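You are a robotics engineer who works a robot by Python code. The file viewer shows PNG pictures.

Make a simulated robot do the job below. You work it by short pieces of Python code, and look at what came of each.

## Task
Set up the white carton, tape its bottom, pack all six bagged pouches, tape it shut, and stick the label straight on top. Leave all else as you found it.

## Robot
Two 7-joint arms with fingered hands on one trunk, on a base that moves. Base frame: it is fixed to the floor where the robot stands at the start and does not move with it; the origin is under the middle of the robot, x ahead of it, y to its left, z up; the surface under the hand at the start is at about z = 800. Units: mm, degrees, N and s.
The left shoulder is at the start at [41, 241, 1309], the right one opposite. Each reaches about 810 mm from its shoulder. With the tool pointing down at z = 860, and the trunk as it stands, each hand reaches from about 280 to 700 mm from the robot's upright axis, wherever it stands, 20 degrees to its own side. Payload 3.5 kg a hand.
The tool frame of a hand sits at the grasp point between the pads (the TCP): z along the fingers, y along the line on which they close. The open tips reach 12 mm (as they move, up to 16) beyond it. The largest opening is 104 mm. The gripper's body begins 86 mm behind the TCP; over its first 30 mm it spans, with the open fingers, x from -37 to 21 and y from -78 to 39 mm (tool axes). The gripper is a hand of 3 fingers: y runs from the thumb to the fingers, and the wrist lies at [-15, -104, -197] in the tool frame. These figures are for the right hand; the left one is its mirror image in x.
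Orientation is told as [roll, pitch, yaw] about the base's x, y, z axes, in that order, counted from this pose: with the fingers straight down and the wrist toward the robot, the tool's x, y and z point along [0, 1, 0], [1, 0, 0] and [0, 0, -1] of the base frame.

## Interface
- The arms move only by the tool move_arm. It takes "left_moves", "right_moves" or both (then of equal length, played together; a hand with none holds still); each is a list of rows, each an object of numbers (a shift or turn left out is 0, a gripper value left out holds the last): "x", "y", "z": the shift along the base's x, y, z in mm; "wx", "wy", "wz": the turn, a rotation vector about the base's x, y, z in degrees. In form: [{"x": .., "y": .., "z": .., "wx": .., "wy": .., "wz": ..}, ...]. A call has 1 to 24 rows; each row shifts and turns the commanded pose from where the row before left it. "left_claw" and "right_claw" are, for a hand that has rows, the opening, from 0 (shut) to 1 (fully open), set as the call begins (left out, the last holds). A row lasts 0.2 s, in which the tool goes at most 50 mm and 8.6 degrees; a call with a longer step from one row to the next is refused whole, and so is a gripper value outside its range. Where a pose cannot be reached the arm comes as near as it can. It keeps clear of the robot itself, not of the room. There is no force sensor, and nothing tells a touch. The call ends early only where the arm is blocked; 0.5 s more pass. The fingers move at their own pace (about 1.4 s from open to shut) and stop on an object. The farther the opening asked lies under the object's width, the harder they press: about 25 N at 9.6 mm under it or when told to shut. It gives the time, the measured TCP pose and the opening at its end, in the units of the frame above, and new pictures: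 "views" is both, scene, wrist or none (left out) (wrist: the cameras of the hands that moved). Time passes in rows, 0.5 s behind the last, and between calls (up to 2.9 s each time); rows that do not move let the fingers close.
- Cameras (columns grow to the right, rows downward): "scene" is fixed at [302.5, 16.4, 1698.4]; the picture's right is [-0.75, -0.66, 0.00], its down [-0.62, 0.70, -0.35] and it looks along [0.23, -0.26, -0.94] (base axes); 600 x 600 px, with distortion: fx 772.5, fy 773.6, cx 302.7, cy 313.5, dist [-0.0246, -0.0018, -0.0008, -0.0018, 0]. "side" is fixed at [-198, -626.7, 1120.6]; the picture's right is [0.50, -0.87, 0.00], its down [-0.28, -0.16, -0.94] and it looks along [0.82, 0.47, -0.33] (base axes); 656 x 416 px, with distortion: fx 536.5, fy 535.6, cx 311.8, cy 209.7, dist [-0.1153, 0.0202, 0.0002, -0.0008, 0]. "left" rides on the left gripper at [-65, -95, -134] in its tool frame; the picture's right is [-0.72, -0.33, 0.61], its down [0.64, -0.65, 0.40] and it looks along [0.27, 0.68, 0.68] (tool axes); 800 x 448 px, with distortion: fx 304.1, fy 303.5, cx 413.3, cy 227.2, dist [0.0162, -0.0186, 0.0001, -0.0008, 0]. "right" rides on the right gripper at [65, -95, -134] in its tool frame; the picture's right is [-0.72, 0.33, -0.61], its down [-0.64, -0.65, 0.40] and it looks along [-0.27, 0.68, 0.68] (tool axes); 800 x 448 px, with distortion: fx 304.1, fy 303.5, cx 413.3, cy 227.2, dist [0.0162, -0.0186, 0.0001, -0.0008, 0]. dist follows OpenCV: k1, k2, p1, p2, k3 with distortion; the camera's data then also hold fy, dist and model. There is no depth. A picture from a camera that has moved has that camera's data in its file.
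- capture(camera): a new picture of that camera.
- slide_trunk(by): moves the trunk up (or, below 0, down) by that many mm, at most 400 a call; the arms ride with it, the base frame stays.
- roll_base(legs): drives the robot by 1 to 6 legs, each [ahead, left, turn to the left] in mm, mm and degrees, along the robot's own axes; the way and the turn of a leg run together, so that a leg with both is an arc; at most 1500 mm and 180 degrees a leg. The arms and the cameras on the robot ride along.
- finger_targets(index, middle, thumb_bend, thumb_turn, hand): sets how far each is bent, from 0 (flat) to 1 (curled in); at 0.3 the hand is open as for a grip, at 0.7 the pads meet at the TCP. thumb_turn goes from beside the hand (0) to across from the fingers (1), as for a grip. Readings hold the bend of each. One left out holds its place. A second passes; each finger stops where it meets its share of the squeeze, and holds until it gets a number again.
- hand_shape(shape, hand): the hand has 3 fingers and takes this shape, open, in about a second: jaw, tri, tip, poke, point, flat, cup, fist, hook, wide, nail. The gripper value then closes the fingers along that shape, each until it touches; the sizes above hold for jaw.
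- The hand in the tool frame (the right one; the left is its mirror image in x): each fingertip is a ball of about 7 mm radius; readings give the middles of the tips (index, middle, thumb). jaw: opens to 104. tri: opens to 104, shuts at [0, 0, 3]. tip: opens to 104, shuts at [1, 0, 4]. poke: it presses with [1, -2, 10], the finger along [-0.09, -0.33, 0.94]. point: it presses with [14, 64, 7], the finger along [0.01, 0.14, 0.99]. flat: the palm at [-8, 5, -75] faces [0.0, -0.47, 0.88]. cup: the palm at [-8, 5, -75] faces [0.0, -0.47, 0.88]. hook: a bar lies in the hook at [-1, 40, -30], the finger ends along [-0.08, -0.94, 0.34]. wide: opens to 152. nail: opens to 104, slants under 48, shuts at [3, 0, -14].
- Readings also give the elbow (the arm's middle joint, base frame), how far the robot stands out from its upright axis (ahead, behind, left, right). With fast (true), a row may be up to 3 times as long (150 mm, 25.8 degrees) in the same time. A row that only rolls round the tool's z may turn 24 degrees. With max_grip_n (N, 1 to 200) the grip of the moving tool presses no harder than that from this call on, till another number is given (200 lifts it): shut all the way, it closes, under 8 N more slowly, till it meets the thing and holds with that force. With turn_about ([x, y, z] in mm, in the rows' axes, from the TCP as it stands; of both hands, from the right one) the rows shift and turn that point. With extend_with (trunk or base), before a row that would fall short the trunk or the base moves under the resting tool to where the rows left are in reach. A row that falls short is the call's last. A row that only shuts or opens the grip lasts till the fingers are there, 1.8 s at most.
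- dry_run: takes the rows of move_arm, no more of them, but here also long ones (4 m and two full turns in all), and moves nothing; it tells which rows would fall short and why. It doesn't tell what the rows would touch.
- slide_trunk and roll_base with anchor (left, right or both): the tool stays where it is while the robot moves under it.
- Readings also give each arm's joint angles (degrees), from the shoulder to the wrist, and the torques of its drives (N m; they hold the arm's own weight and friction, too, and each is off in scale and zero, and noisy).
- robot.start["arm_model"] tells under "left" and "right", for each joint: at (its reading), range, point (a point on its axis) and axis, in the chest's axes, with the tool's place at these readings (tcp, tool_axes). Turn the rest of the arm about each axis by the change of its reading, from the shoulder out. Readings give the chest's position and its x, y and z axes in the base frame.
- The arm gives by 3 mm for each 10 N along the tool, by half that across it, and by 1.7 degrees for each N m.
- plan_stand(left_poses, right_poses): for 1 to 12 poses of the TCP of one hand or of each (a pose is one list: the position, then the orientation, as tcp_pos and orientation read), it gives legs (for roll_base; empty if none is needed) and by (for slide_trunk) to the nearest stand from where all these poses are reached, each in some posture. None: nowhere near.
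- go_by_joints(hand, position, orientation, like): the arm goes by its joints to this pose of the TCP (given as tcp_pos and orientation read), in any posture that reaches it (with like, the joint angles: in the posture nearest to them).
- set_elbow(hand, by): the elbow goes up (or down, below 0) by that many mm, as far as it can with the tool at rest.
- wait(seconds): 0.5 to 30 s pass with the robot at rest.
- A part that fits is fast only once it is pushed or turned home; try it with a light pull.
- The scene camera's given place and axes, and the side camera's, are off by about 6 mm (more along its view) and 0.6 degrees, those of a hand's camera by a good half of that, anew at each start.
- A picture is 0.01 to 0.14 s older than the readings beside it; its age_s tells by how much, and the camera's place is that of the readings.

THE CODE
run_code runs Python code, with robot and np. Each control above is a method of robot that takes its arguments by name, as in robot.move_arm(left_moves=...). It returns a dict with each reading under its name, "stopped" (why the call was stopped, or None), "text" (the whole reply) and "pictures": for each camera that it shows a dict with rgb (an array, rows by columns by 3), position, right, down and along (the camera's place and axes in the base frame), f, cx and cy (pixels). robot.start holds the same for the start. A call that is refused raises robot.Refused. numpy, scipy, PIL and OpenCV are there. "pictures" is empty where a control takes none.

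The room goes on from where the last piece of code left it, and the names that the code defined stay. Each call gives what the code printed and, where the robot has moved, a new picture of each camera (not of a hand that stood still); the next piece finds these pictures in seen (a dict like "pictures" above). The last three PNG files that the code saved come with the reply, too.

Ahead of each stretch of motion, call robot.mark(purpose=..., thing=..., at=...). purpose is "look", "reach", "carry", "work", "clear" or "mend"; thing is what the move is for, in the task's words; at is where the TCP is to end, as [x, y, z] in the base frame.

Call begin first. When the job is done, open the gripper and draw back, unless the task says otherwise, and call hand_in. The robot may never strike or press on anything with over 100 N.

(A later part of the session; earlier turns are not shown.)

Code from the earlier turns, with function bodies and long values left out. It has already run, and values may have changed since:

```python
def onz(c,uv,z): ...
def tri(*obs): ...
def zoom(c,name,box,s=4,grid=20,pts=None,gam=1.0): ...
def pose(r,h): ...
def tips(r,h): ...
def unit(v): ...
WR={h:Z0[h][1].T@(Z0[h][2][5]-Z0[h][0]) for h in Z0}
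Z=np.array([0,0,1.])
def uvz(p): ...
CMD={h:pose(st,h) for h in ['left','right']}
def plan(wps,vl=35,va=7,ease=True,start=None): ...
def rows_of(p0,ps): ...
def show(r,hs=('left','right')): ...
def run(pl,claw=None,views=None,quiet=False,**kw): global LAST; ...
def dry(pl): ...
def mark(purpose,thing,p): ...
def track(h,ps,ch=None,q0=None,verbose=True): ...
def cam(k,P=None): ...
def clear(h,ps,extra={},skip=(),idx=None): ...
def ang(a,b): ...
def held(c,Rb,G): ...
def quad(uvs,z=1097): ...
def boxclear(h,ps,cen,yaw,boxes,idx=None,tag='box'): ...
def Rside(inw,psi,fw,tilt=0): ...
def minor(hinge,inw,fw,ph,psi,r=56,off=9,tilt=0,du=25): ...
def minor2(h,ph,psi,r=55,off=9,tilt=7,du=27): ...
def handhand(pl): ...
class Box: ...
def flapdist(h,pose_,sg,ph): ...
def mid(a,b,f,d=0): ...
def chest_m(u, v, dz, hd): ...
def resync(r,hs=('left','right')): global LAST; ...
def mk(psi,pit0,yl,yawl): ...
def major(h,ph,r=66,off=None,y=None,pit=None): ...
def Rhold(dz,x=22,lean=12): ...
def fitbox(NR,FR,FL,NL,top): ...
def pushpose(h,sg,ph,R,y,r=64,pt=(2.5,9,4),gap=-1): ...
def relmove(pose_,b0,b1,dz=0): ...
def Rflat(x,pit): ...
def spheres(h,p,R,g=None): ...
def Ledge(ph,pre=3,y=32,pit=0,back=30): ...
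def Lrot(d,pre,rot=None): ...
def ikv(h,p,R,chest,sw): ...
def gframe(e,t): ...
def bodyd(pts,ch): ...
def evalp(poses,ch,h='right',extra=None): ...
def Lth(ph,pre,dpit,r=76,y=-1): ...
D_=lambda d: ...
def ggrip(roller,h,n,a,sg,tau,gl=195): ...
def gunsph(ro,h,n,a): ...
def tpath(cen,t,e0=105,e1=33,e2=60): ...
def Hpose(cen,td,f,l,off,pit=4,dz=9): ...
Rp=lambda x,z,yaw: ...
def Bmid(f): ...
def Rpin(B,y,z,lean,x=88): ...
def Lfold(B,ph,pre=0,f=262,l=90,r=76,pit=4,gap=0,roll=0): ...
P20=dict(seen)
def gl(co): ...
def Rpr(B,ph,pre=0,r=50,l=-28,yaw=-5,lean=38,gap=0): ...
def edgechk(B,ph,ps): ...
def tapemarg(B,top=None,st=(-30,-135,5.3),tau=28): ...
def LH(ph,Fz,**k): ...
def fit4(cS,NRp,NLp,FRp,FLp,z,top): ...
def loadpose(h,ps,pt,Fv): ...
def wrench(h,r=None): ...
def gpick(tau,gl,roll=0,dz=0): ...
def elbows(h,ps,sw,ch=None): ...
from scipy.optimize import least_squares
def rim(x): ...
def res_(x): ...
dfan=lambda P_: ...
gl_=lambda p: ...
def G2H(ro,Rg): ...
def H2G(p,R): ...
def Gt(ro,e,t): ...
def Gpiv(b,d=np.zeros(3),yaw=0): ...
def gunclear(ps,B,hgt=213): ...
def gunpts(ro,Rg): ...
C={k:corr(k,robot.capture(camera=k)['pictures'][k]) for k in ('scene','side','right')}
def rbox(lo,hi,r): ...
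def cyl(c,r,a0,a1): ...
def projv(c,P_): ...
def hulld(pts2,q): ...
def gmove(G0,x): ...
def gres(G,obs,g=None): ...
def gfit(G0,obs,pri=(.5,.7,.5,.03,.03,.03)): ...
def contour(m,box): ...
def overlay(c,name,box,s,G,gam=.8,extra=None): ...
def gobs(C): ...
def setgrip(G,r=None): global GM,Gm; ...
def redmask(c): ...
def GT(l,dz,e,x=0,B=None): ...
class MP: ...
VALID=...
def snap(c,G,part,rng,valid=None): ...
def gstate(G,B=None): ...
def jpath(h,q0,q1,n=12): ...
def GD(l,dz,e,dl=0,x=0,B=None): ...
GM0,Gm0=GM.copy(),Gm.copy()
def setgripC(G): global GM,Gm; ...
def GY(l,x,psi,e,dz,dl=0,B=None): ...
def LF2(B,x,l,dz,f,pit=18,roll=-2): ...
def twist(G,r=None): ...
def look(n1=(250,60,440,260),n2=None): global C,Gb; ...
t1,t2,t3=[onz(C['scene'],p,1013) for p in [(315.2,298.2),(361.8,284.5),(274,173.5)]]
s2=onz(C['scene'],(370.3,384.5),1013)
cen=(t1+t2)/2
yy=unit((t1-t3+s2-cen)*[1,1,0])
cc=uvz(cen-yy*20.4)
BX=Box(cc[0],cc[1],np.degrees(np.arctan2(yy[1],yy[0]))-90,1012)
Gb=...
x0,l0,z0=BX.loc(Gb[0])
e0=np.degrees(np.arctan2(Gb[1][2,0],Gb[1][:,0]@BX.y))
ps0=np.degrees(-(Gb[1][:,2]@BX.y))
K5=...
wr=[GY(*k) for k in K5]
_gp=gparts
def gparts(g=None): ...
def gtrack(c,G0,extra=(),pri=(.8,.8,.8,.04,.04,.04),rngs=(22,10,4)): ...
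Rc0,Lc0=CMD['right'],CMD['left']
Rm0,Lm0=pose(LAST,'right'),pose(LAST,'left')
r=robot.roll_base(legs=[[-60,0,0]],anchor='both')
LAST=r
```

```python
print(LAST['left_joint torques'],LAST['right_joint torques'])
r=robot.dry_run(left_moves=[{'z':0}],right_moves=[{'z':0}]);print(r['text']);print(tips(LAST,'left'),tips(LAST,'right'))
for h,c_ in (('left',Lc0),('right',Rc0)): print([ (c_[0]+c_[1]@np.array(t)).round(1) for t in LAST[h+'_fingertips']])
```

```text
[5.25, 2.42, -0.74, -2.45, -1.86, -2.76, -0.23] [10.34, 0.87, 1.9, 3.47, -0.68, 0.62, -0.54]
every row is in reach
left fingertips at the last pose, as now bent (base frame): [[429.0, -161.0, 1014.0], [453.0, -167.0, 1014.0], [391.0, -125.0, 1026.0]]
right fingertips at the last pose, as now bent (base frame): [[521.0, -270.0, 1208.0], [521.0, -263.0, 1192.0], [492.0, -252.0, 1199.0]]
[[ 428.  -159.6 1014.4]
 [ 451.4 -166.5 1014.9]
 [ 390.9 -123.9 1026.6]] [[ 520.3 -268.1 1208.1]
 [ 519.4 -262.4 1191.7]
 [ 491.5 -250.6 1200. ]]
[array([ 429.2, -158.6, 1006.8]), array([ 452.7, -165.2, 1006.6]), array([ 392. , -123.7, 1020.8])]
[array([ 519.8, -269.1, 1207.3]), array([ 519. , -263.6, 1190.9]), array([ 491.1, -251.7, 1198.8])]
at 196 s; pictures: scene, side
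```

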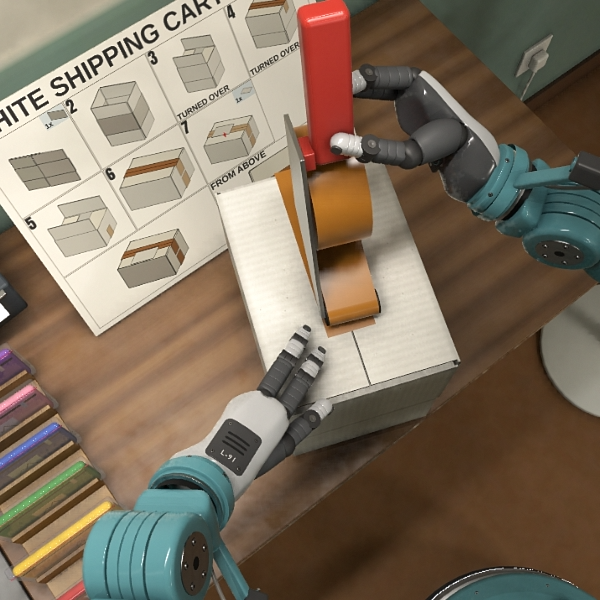

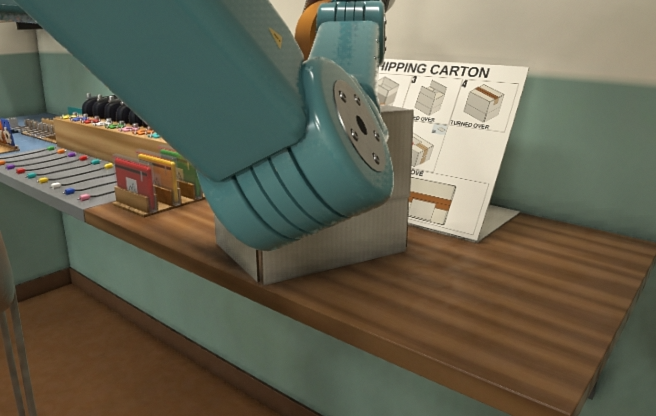

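```python
CMD['right'],CMD['left']=Rc0,Lc0
Gb=gtrack(C['right'],Gb,extra=[(C['scene'],'roller',[(380.5,305),(378,293),(380,312),(355,319),(329,325.3),(324.5,318)]),(C['scene'],'roll',[(318,249),(343,243),(369,236),(372.5,215),(370,190)])],pri=(.3,.5,.5,.02,.02,.01),rngs=(6,4));gstate(Gb);print(twist(Gb))
setgripC(Gb);x0,l0,z0=BX.loc(Gb[0])
K6=[(55,x0,-1,104.5,z0,0),(72,x0+.5,-1.5,104,z0,1),(88,-4,-1,104,z0,1),(103,-4,0,104,z0,1),(114,-4,0,103,z0,2),(123,-4,0,99,z0-.5,4),(130,-4,0,89,5,7),(133.5,-4,0,73,-1,6),(134,-4,0,56,-6,3),(134,-4,0,42,-11,-1),(134,-4,0,33,-21,-4),(133,-4,0,30,-33,-5),(133,-4,0,30,-45,-5),(133,-4,0,30,-52,-5)]
wr=[GY(*k) for k in K6];pl=plan({'right':wr},vl=24,va=7.5,ease=False);print(len(pl['right']));track('right',wr);handhand({'right':wr,'left':[CMD['left']]*len(wr)});r=dry(pl)
```

```text
gun shift [ 0.8  0.   0.2  0.1 -1.3 -0.6] rms 0.49 [41, 18, 25, 10, 6, 5]
roller [-4.1 42.2 12. ] e 105.2 axis yaw/tilt [-1.   0.9]
[ -0.7  -1.5 -17. ]
17
right [(30, 39, 9), (25, 36, 8), (25, 36, 9), (25, 37, 2), (25, 37, 9), (25, 35, 9), (20, 31, 19), (20, 30, 12), (20, 32, 15), (20, 35, 13), (20, 35, 9), (20, 35, 4), (20, 35, 2), (20, 35, 1)] [  9.  12. -34.  99. -34.  51.  74.]
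hand-hand [178, 175, 174, 168, 163, 159, 152, 145, 142, 128, 121, 118, 116, 115]
every row is in reach
right fingertips at the last pose, as now bent (base frame): [[227.0, -90.0, 1105.0], [243.0, -93.0, 1098.0], [229.0, -91.0, 1070.0]]
at 196 s; pictures: scene, side
```

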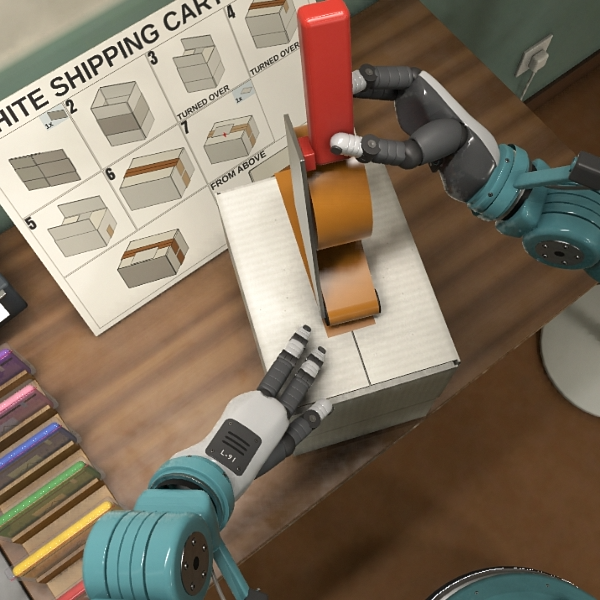

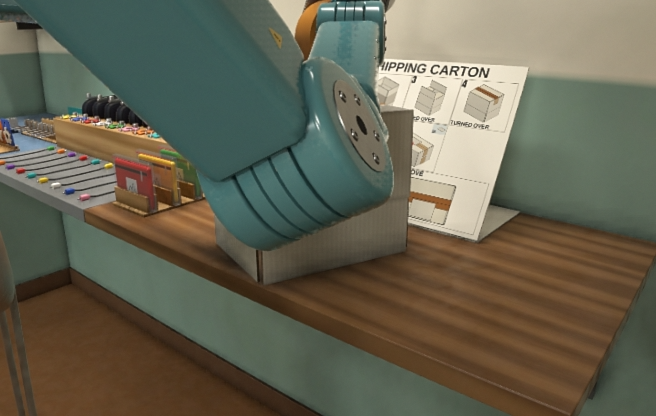

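```python
mark('work','tape on the bottom seam of the white carton',wr[-1][0])
r=run(pl);print(wrench('left'),wrench('right'),r['right_fingertips'],r['right_joint torques'],[BX.loc(t).round(1) for t in tips(r,'left')])
look(n1=(270,280,470,520),n2=(100,60,330,260));zoom(C['left'],'c.png',(300,0,700,330),3,20,None,.7)
```

```text
right uvz [ 245.2  -45.3 1088.2] xyz [ 231.2  -93.3 1088.2] err [ 3.   1.2 -0.4] [0.5 1.3 0.2] gap 13.1 q [16, 20, -46, 98, -15, 46, 60]
(array([ 17.6, -28.5,  21.8]), array([-1.5, -0.7, -0.4])) (array([19.3,  2.2, -2.9]), array([0.3, 0.7, 0.1])) [[6.9, 13.2, 3.4], [-11.4, 7.3, 1.8], [2.3, -22.0, 3.2]] [8.61, -1.03, 2.91, 6.57, 0.53, 0.9, -0.05] [array([37.5, 72.8,  5.7]), array([44.2, 49.5,  5.9]), array([ 48.7, 124.7,  15.9])]
gun shift [-0.8 -0.  -3.1  4.2  6.5  2.2] rms 3.17 [42, 10, 12]
roller [ 21.7 123.9 -46.8] e 27.8 axis yaw/tilt [9.1 1.1]
twist [  2.9   7.1 -18.8]
at 200 s; pictures: scene, right, side, a.png, b.png, c.png
```

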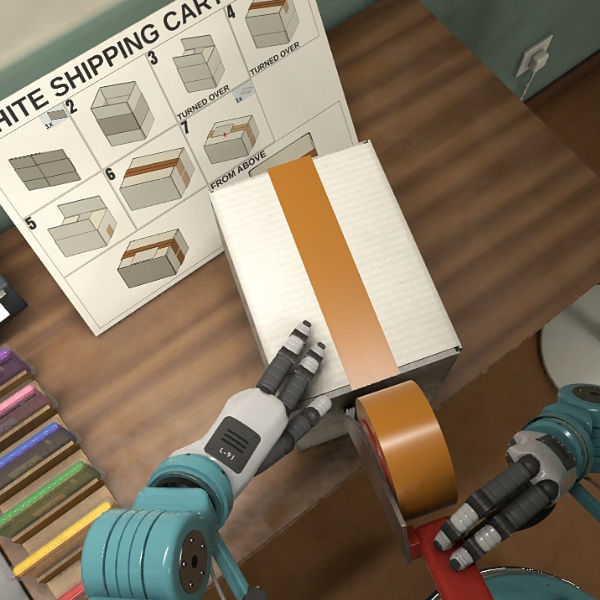

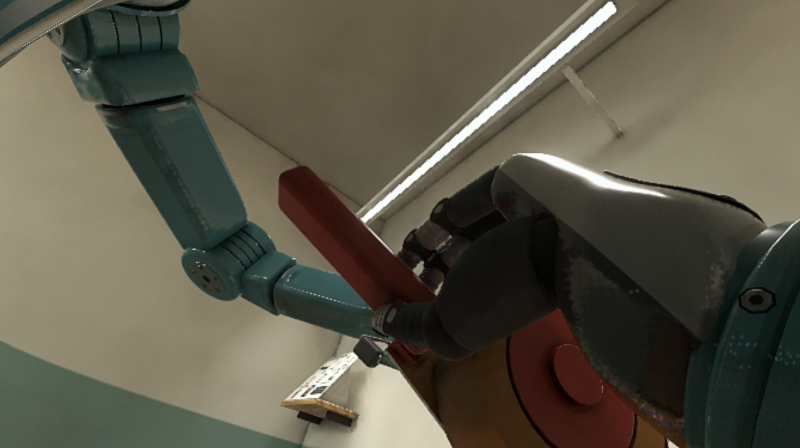

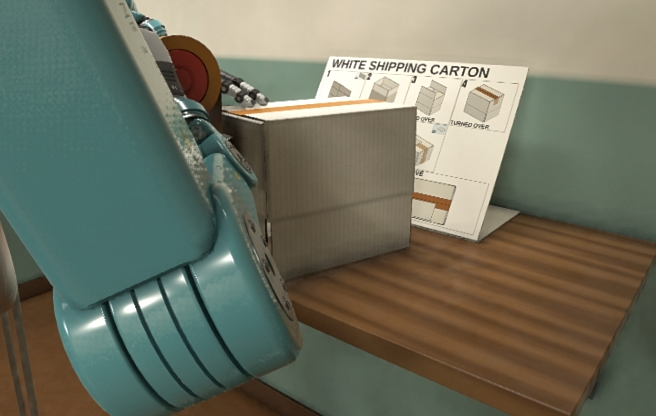

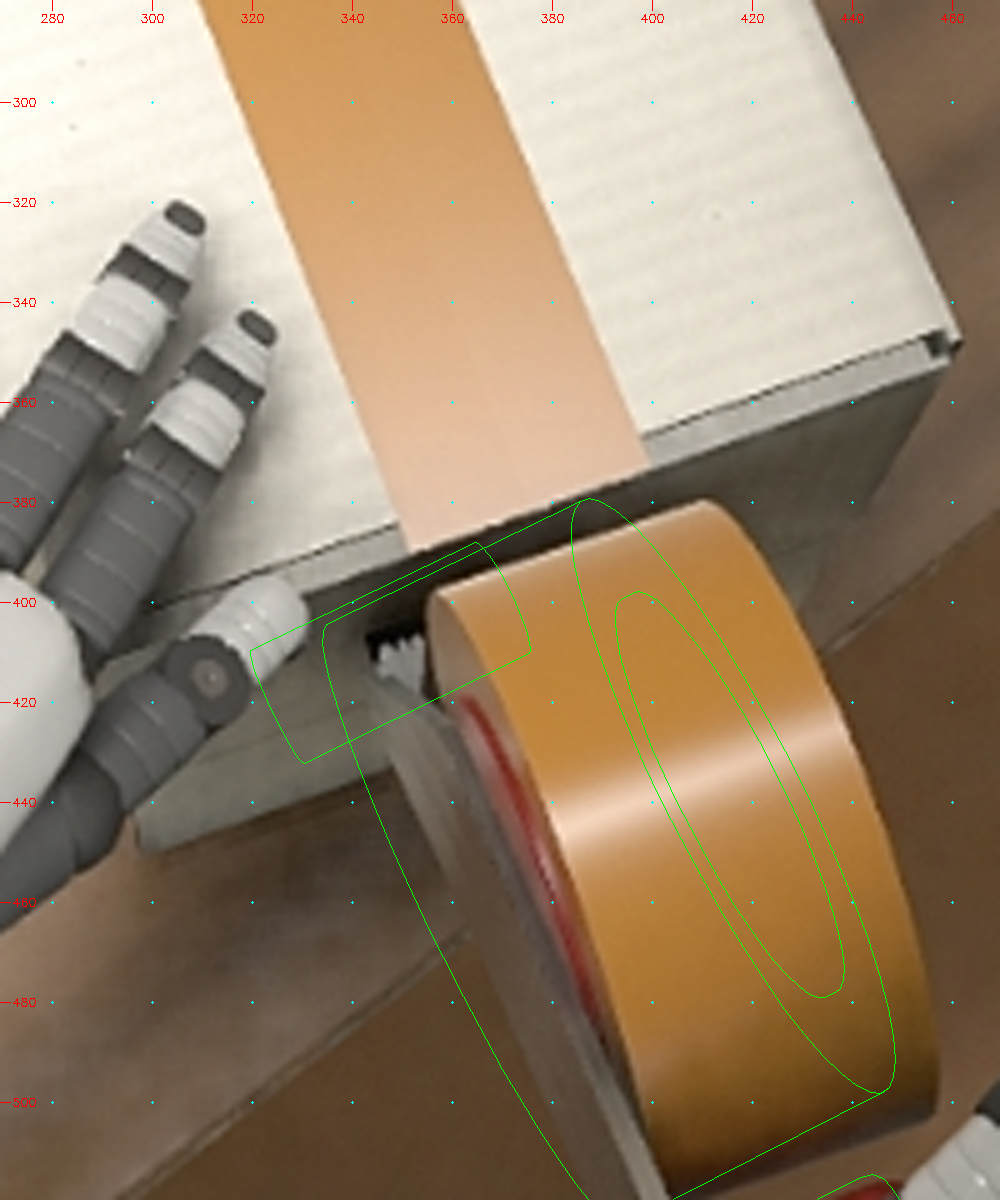

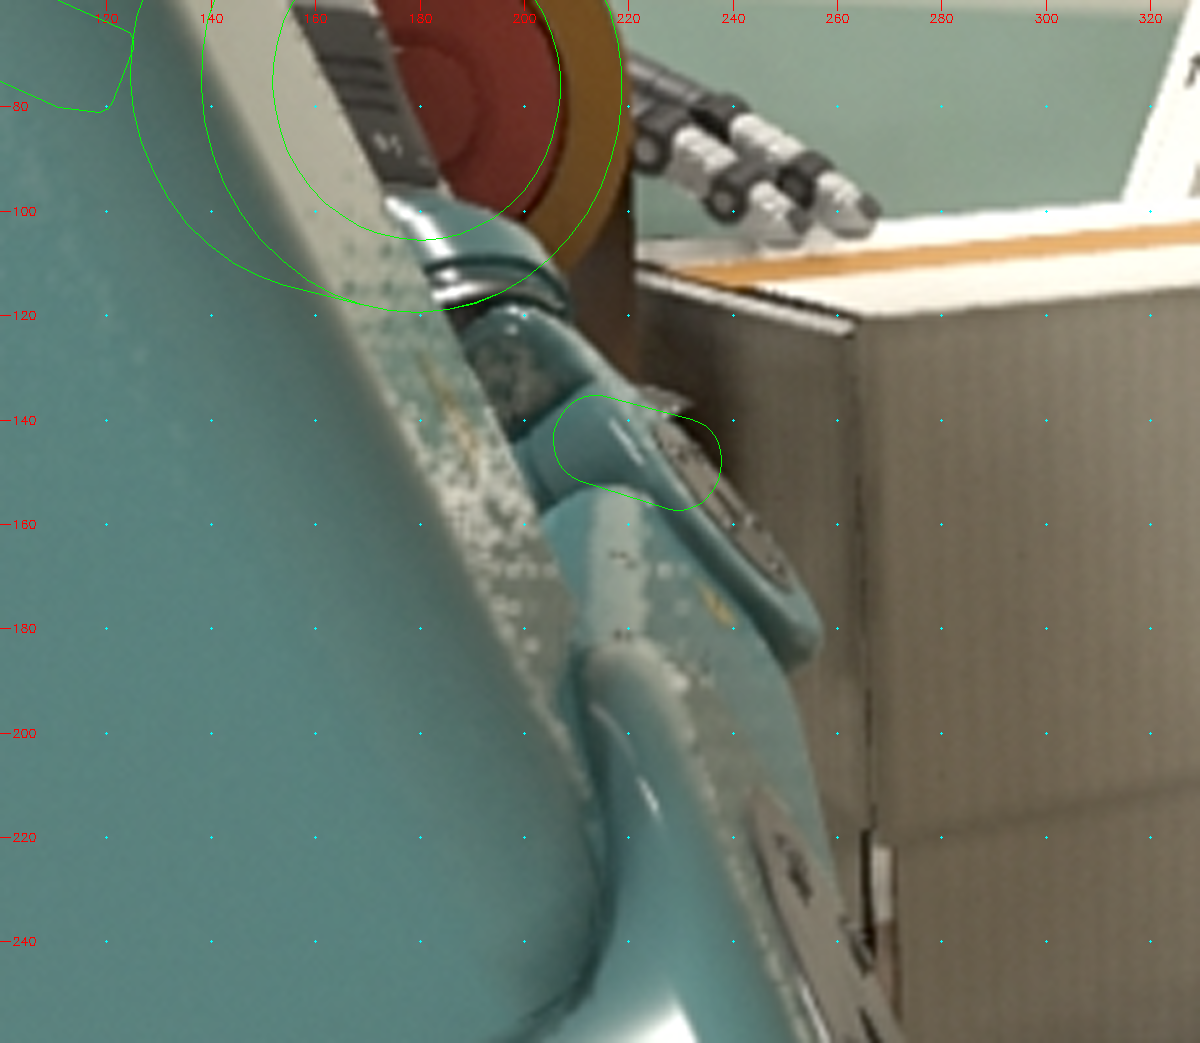

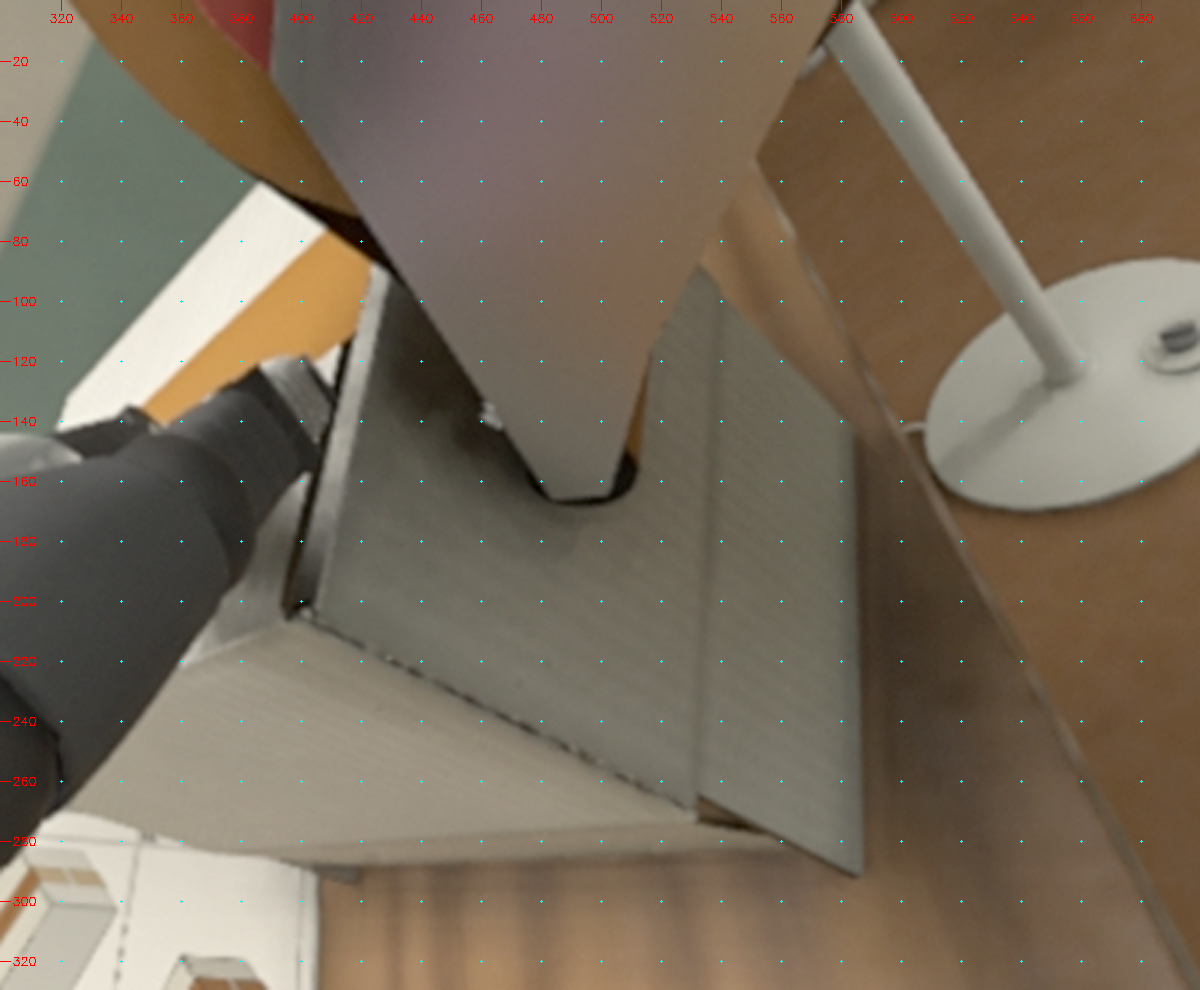

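```python
P33=C
tp=[onz(C['scene'],p,1013) for p in [(268.5,167.5),(313,155.5),(352,390.5),(399.5,372.5)]];print([BX.loc(p).round(1) for p in tp])
def boxfromtape(tp,top):
    yy=unit((tp[2]+tp[3]-tp[0]-tp[1])*[1,1,0]);cc=uvz(sum(tp)/4);B=Box(cc[0],cc[1],np.degrees(np.arctan2(yy[1],yy[0]))-90,top);print('box',cc.round(1),round(B.yaw,1),B.loc(np.array(tp)).round(1));return B
BX=boxfromtape(tp,1012)
def redmask(c):
    a=c['rgb'].astype(float);return (a[...,0]>1.5*a[...,1])&(a[...,0]>32)&(a[...,1]<1.25*a[...,2]+4)
Gi=H2G(*pose(LAST,'right'));Gi=gmove(Gi,np.array([0,0,0,0,0,-3.]))
Gb=gtrack(C['right'],Gi,extra=[(C['scene'],'roll',[(357,397.5),(383,388),(410,380),(428,398),(447,440),(457,485),(456,502),(430,511)]),(C['left'],'roller',[(478,159),(483,165),(495,168),(507,164),(511,157)])],pri=(.3,.3,.3,.02,.02,.01),rngs=(10,6,4));gstate(Gb);print(twist(Gb))
overlay(C['scene'],'a.png',(300,340,520,600),4,Gb);overlay(C['left'],'b.png',(300,0,700,330),3,Gb)
zoom(cam('right',P20),'c.png',(0,0,500,260),3,0,None,1.2)
```

```text
[array([  27.3, -130.3,    1. ]), array([ -20.7, -131.1,    1. ]), array([ 18.1, 117.6,   1. ]), array([-29.6, 113.9,   1. ])]
box [ 516.5 -136.7 1013. ] 60.5 [[  24.  -123.8    1. ]
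 [ -24.  -122.8    1. ]
 [  23.9  124.3    1. ]
 [ -23.9  122.4    1. ]]
gun shift [-2.3 -1.8  0.6  1.8  0.7  0.1] rms 0.57 [41, 11, 11, 8, 5]
roller [  5.6 135.6 -53.1] e 29.2 axis yaw/tilt [-0.4  1.5]
[  1.   -0.1 -20.6]
at 200 s; pictures: a.png, b.png, c.png
```

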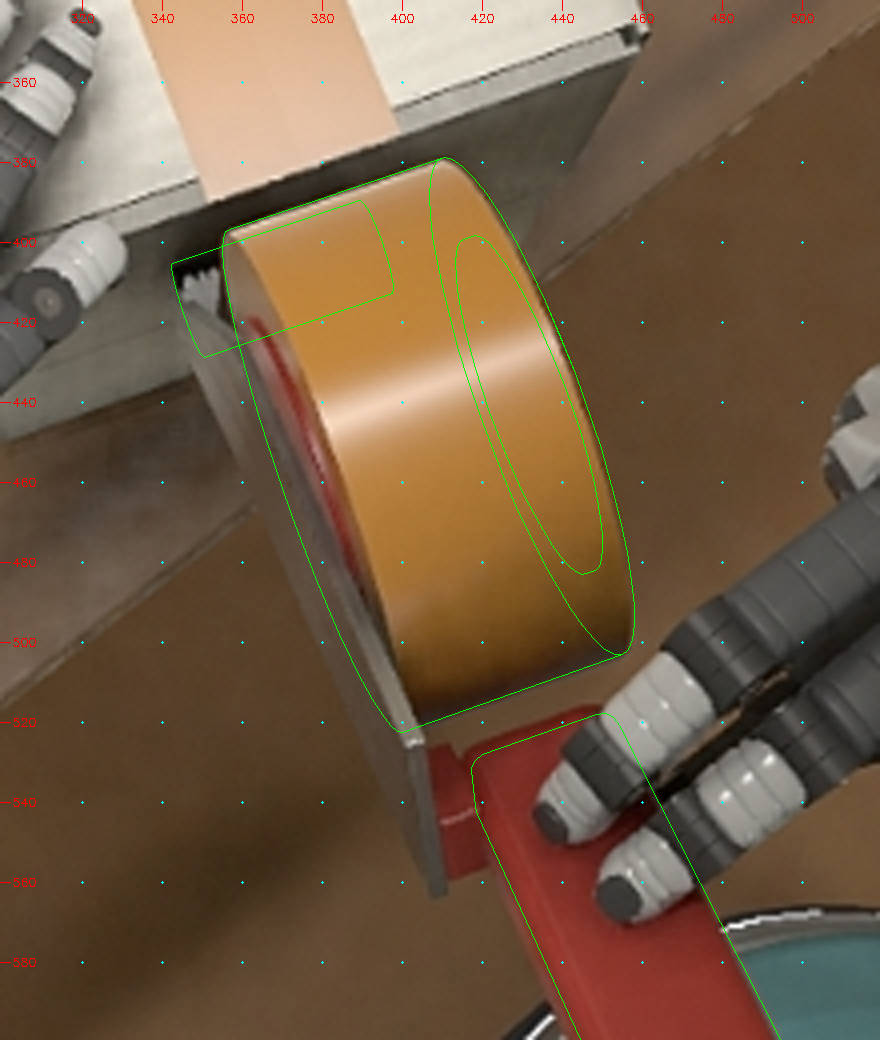

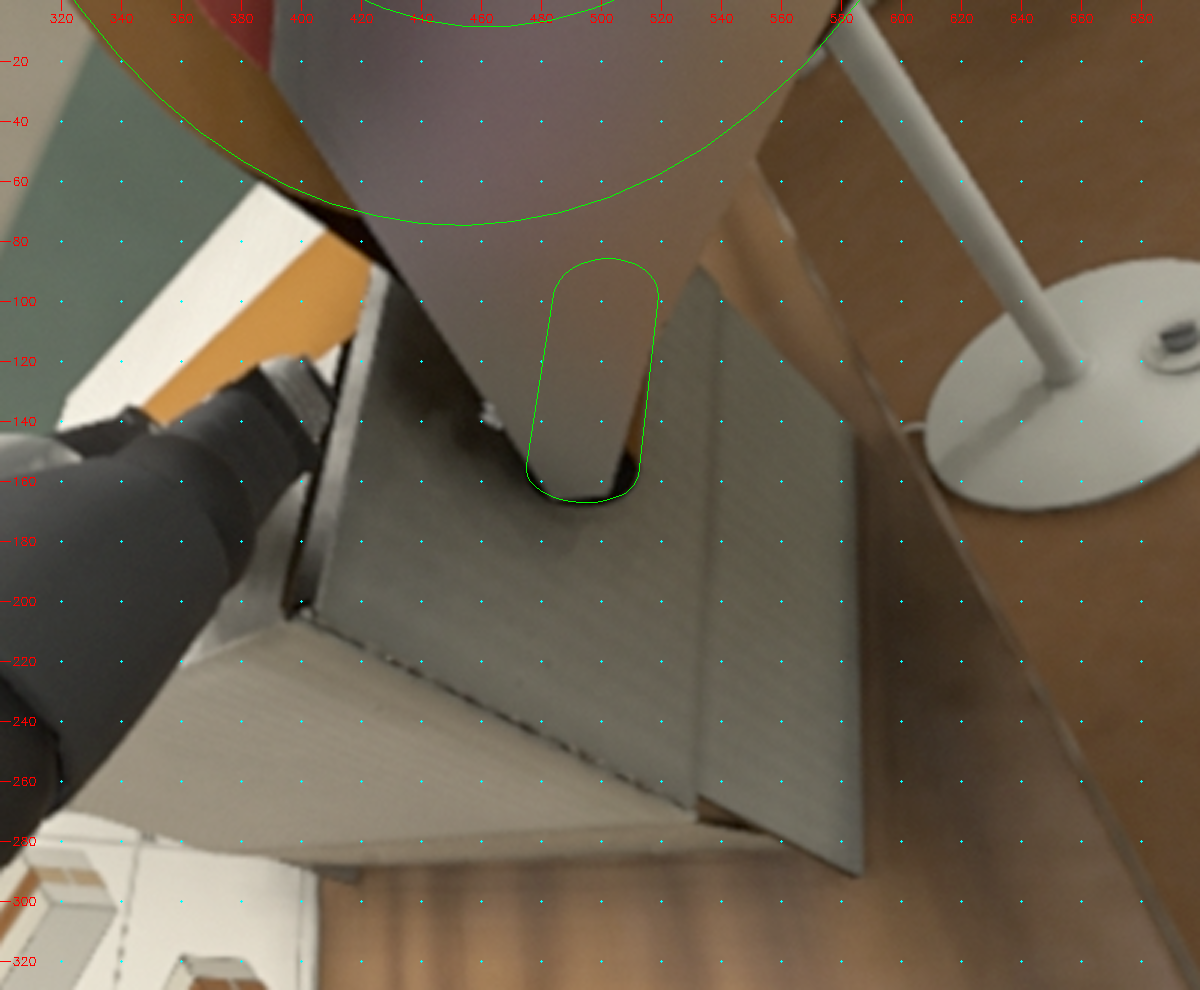

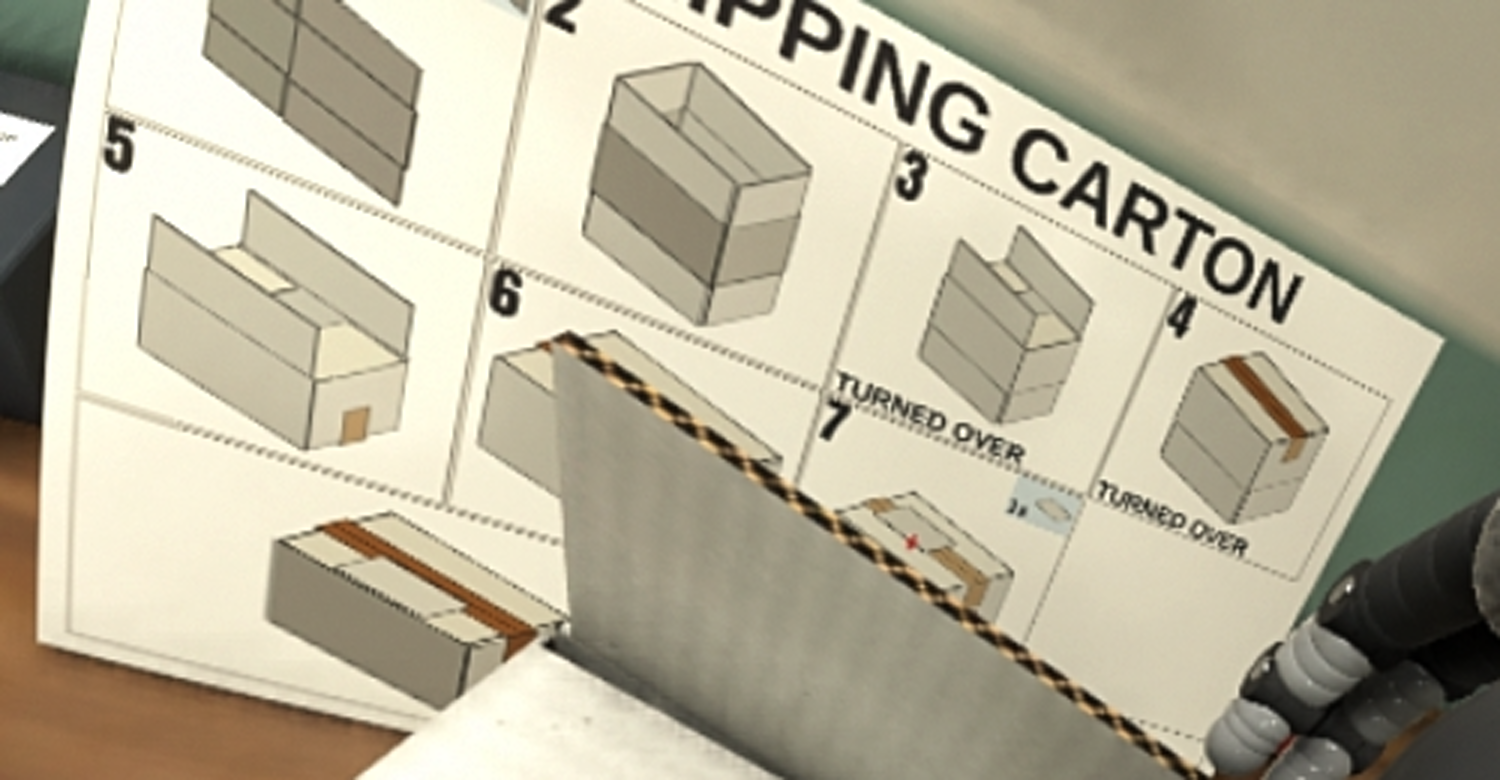

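```python
setgripC(Gb);T0=twist(Gb)[2]
K7=[(137,-53,20,-16),(139,-53,8,-15),(139.5,-53,-5,-14),(139,-53,-17,-14),(137,-53,-27,-11),(135,-53,-30,-4),(133.5,-51,-30,2),(133,-45,-30,5),(133,-36,-30,5),(133,-27,-30,5),(133,-18,-30,5),(133,-11,-30,5)]
wr=[GY(l,np.interp(i,[0,4],[5,2]),0,e,z,d-T0) for i,(l,z,e,d) in enumerate(K7)]
pl=plan({'right':wr[:5]},vl=30,va=8,ease=False);pl['right']+=wr[5:];print(len(pl['right']));track('right',wr);clear('right',wr,skip=('gun',));print([uvz(p+R@WR['right']).round().tolist() for p,R in wr[::3]])
Lp=(CMD['left'][0]-Z*2.5,CMD['left'][1]);pl['left']=[Lp]*len(pl['right']);r=dry(pl)
```

```text
14
right [(35, 43, 6), (35, 42, 7), (35, 40, 8), (35, 39, 8), (35, 37, 7), (35, 35, 6), (35, 34, 4), (35, 34, 2), (35, 35, 3), (35, 36, 3), (35, 37, 2), (35, 37, 2)] [ 17.  15. -47.  73. -36.  73.  33.]
right clear {'table': (50, 6, 16)}
[[236.0, -243.0, 959.0], [251.0, -251.0, 896.0], [264.0, -255.0, 849.0], [262.0, -255.0, 867.0]]
every row is in reach
left fingertips at the last pose, as now bent (base frame): [[430.0, -161.0, 1014.0], [453.0, -168.0, 1014.0], [391.0, -125.0, 1023.0]]
right fingertips at the last pose, as now bent (base frame): [[187.0, -77.0, 947.0], [205.0, -83.0, 950.0], [204.0, -87.0, 917.0]]
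at 200 s; pictures: scene, side
```

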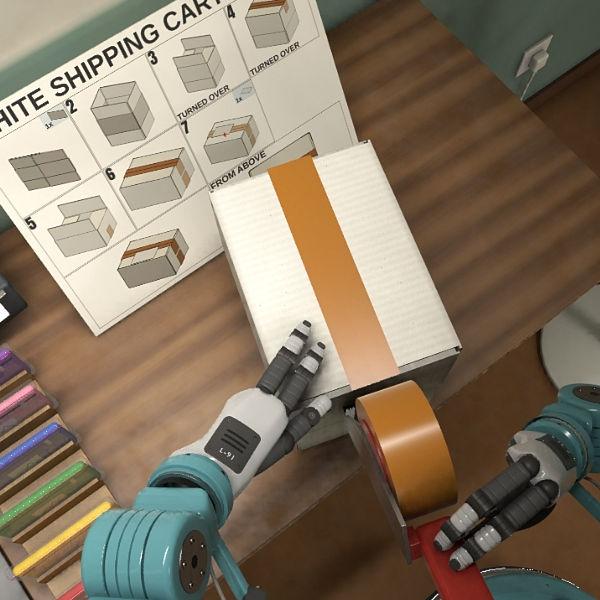

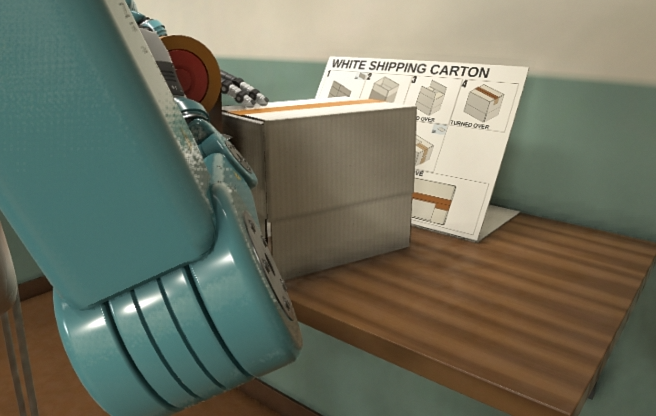

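```python
mark('work','tape tail on the end wall of the white carton',wr[-1][0])
r=run(pl);print(wrench('left'),wrench('right'),r['right_fingertips'],r['right_joint torques'],[BX.loc(t).round(1) for t in tips(r,'left')])
look(n1=(270,300,500,560));overlay(C['left'],'c.png',(300,0,700,330),3,Gb,.7)
```

```text
right uvz [208.6 -42.3 935.5] xyz [196.  -83.  935.5] err [ 0.5  2.1 -2.5] [0.3 0.4 0.6] gap 13.2 q [20, 16, -51, 71, -32, 72, 31]
left uvz [438.   17.5 980.2] xyz [432.7 -70.2 980.2] err [ 3.9 -5.7  8.4] [-3.1 -1.2 -0.1] gap 0.0 q [74, 41, -83, 88, 94, -39, -40]
(array([ 30.5, -41. ,  34.7]), array([-1.9, -0.7, -0.1])) (array([  1.8,   5.8, -15. ]), array([0.2, 0.3, 0.4])) [[7.7, 13.5, 4.3], [-10.4, 11.0, 2.6], [1.2, -20.1, 3.0]] [9.77, -0.75, 5.13, 4.44, 1.69, 0.02, -0.29] [array([40.9, 76.8,  6.9]), array([47.8, 53.7,  6.9]), array([ 54.5, 127.5,  17.1])]
gun shift [ 12.7   0.9   1.7 -22.5 -11.5   1.7] rms 2.24 [41, 17, 4]
roller [ -24.1  139.8 -105.8] e -1.0 axis yaw/tilt [ -9.3 -23.5]
twist [-19.8 -16.  -21.9]
at 203 s; pictures: scene, right, left, side, a.png, c.png
```

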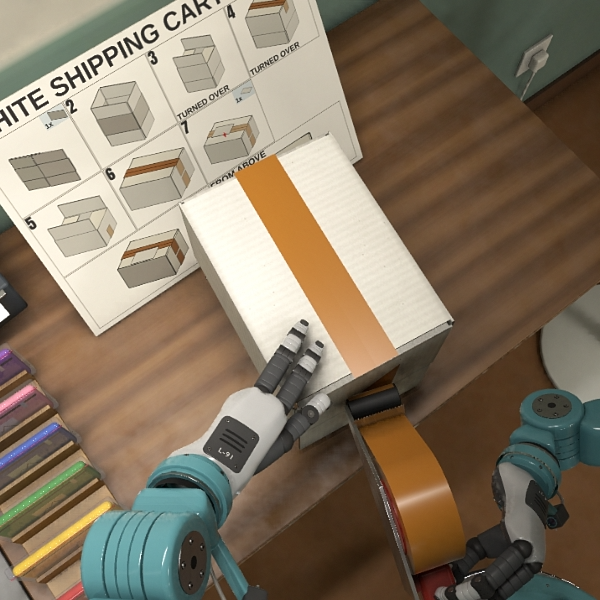

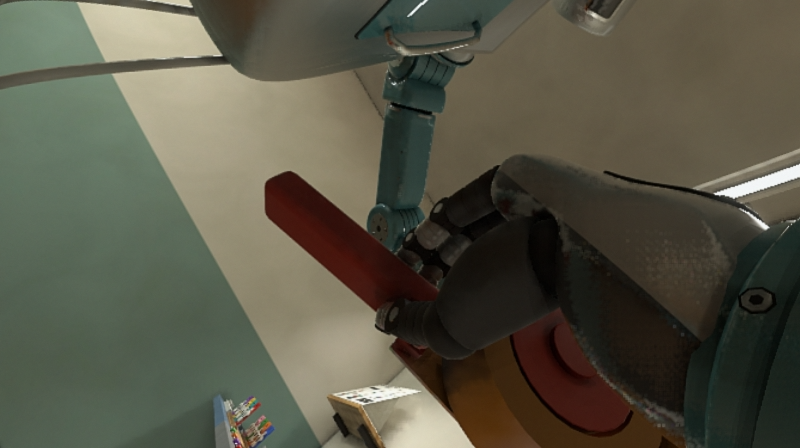

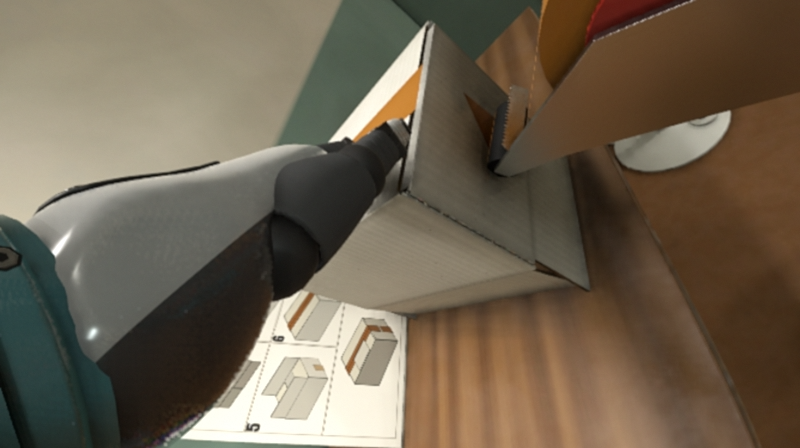

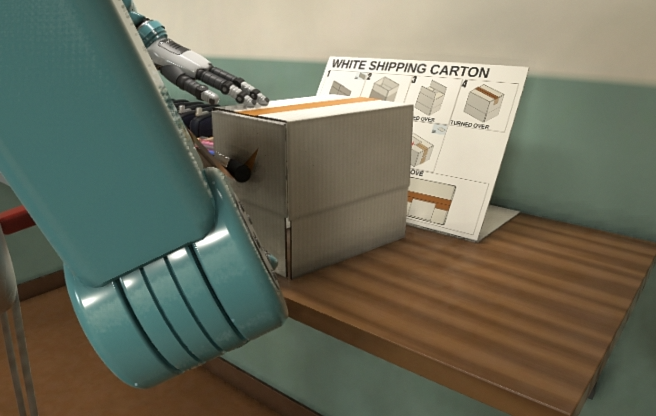

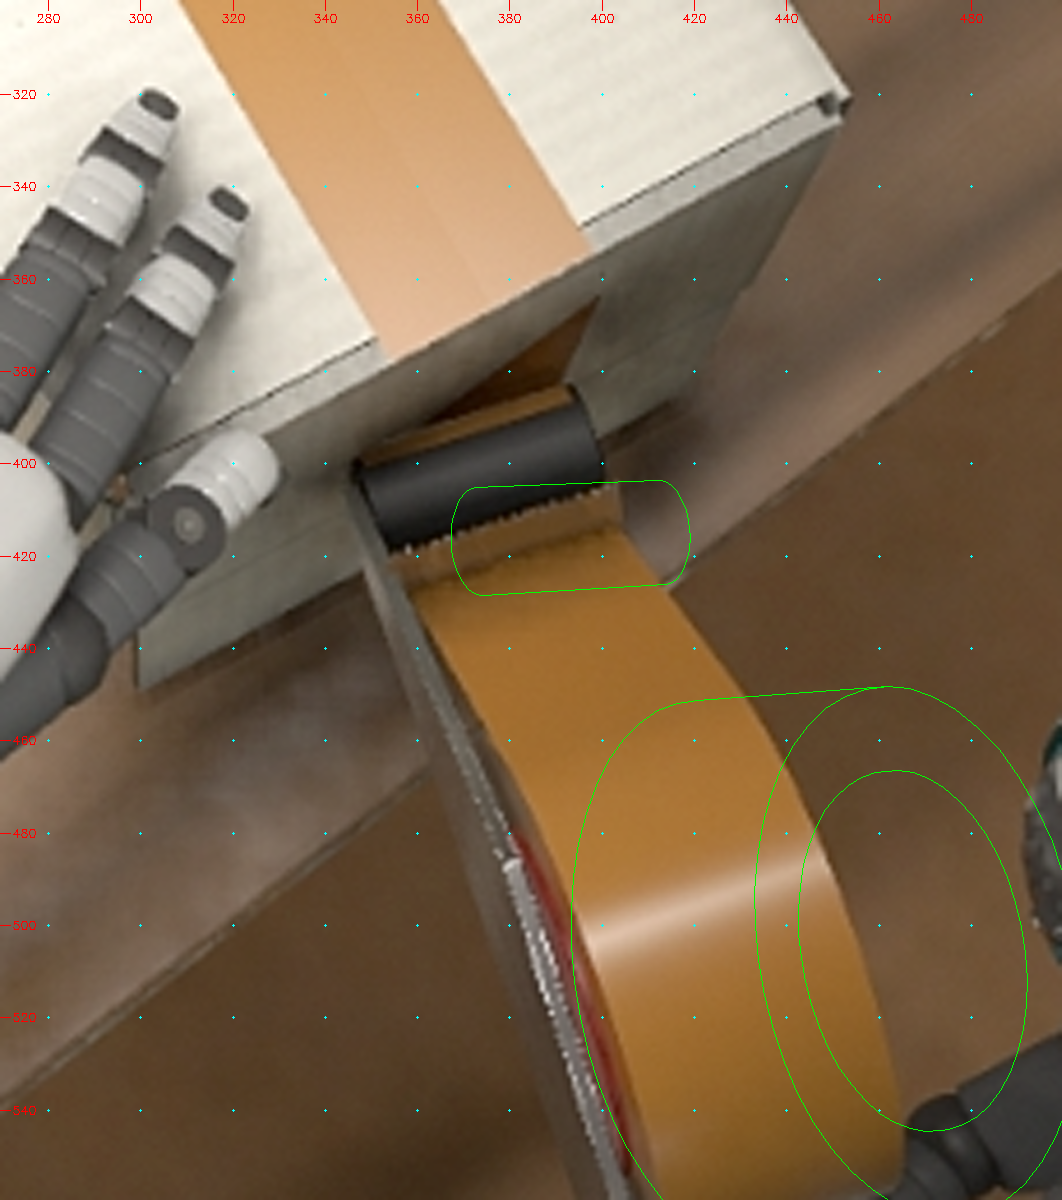

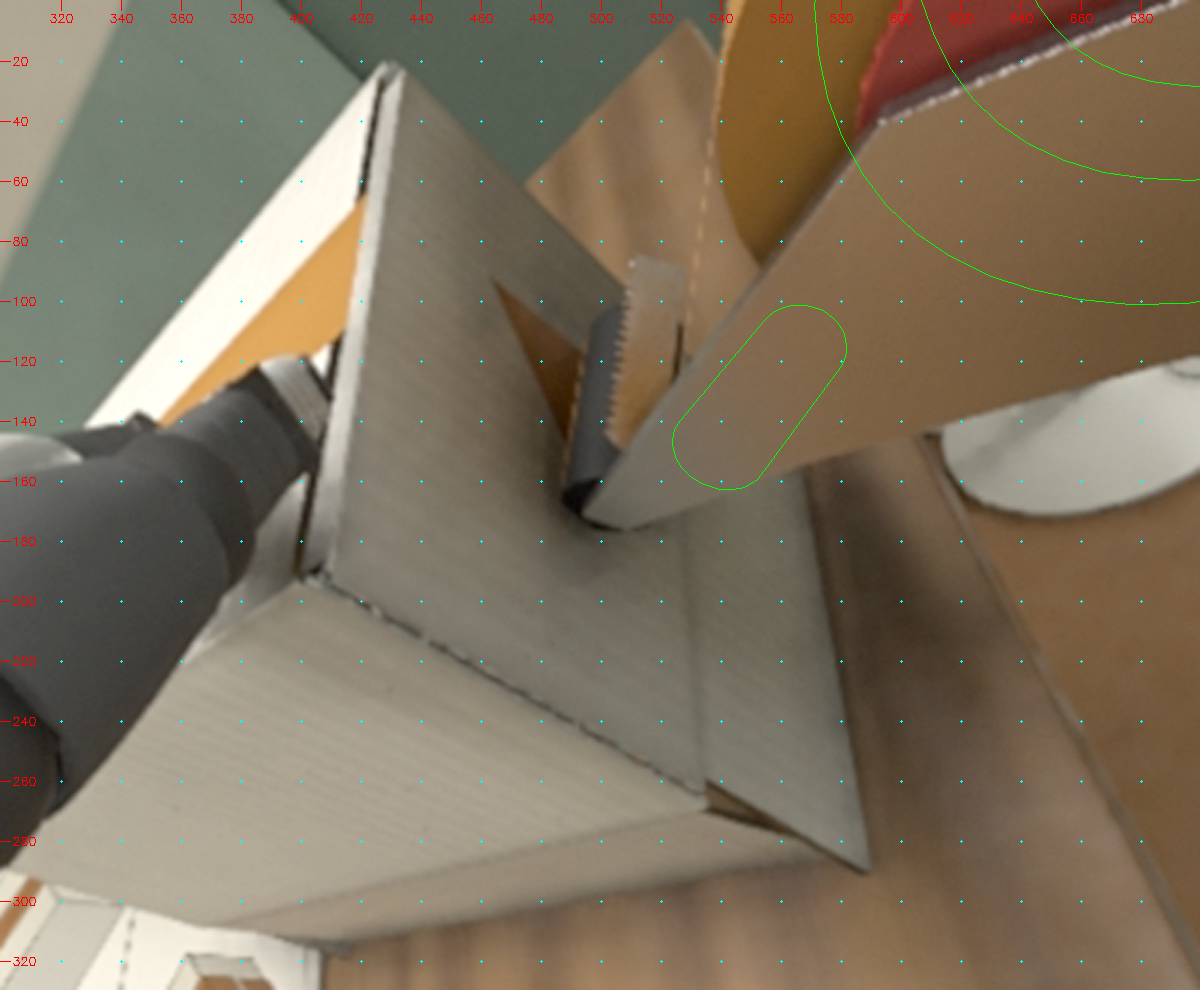

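```python
P34=C
tp=[onz(C['scene'],p,1013) for p in [(235.5,173),(276,153.5),(355,378.5),(398.5,354.5)]];BX=boxfromtape(tp,1012)
print('tail corner',BX.loc(tri((C['scene'],(399.5,363.5)),(C['left'],(464,92.5)))[0]),'edge',BX.loc(tri((C['scene'],(398.5,354.5)),(C['left'],(422,64)))[0]),'corner',BX.loc(tri((C['scene'],(454,321.5)),(C['left'],(430,21)))[0]),[BX.loc(t).round(1) for t in tips(LAST,'left')])
p,R=pose(LAST,'right');Rg=R@GM0.T;Gi=gmove((p-Rg@Gm0,Rg),np.array([0,0,0,0,0,-13.]))
ex_=[(C['scene'],'roll',[(440,451),(452,490),(464,535),(420,557)][:3]),(C['scene'],'roller',[(346,400),(370,390),(393,382.5),(399,393),(401,403)]),(C['left'],'roller',[(487,165),(490,173),(491,135),(497,106),(505,101)]),(C['side'],'roller',[(250,170),(248,179),(241,182)])]
Gb=gfit(Gi,[(C['right'],'handle',contour(redmask(C['right']),(120,100,372,340)))]+ex_,pri=(.3,.3,.3,.03,.03,.01));Gb=gtrack(C['right'],Gb,extra=ex_,pri=(.3,.3,.3,.03,.03,.01),rngs=(5,3));gstate(Gb);print(twist(Gb))
overlay(C['scene'],'a.png',(300,340,520,600),4,Gb);overlay(C['left'],'b.png',(400,0,700,230),4,Gb,.7);overlay(C['side'],'c.png',(190,90,310,210),8,Gb,.7)
```

```text
box [ 531.8 -126.5 1013. ] 70.0 [[  23.6 -122.7    1. ]
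 [ -23.6 -123.6    1. ]
 [  23.7  123.6    1. ]
 [ -23.7  122.7    1. ]]
tail corner [-30.7 122.3 -39.4] edge [-23.  122.2   2.3] corner [-87.3 118.6   0.3] [array([40.8, 82.5,  6.9]), array([43.7, 58.6,  6.9]), array([ 62.6, 130.3,  17.1])]
shift [-1.4  9.5 -1.3  2.6 -1.8 -4. ] rms 3.49
gun shift [-0.   0.2 -0.1  0.3  0.  -0.1] rms 3.5 [41, 3, 5, 5, 3]
roller [  4.5 137.2 -73. ] e -8.9 axis yaw/tilt [-10.8   1.3]
[  3.1  -1.4 -17.1]
at 203 s; pictures: a.png, b.png, c.png
```

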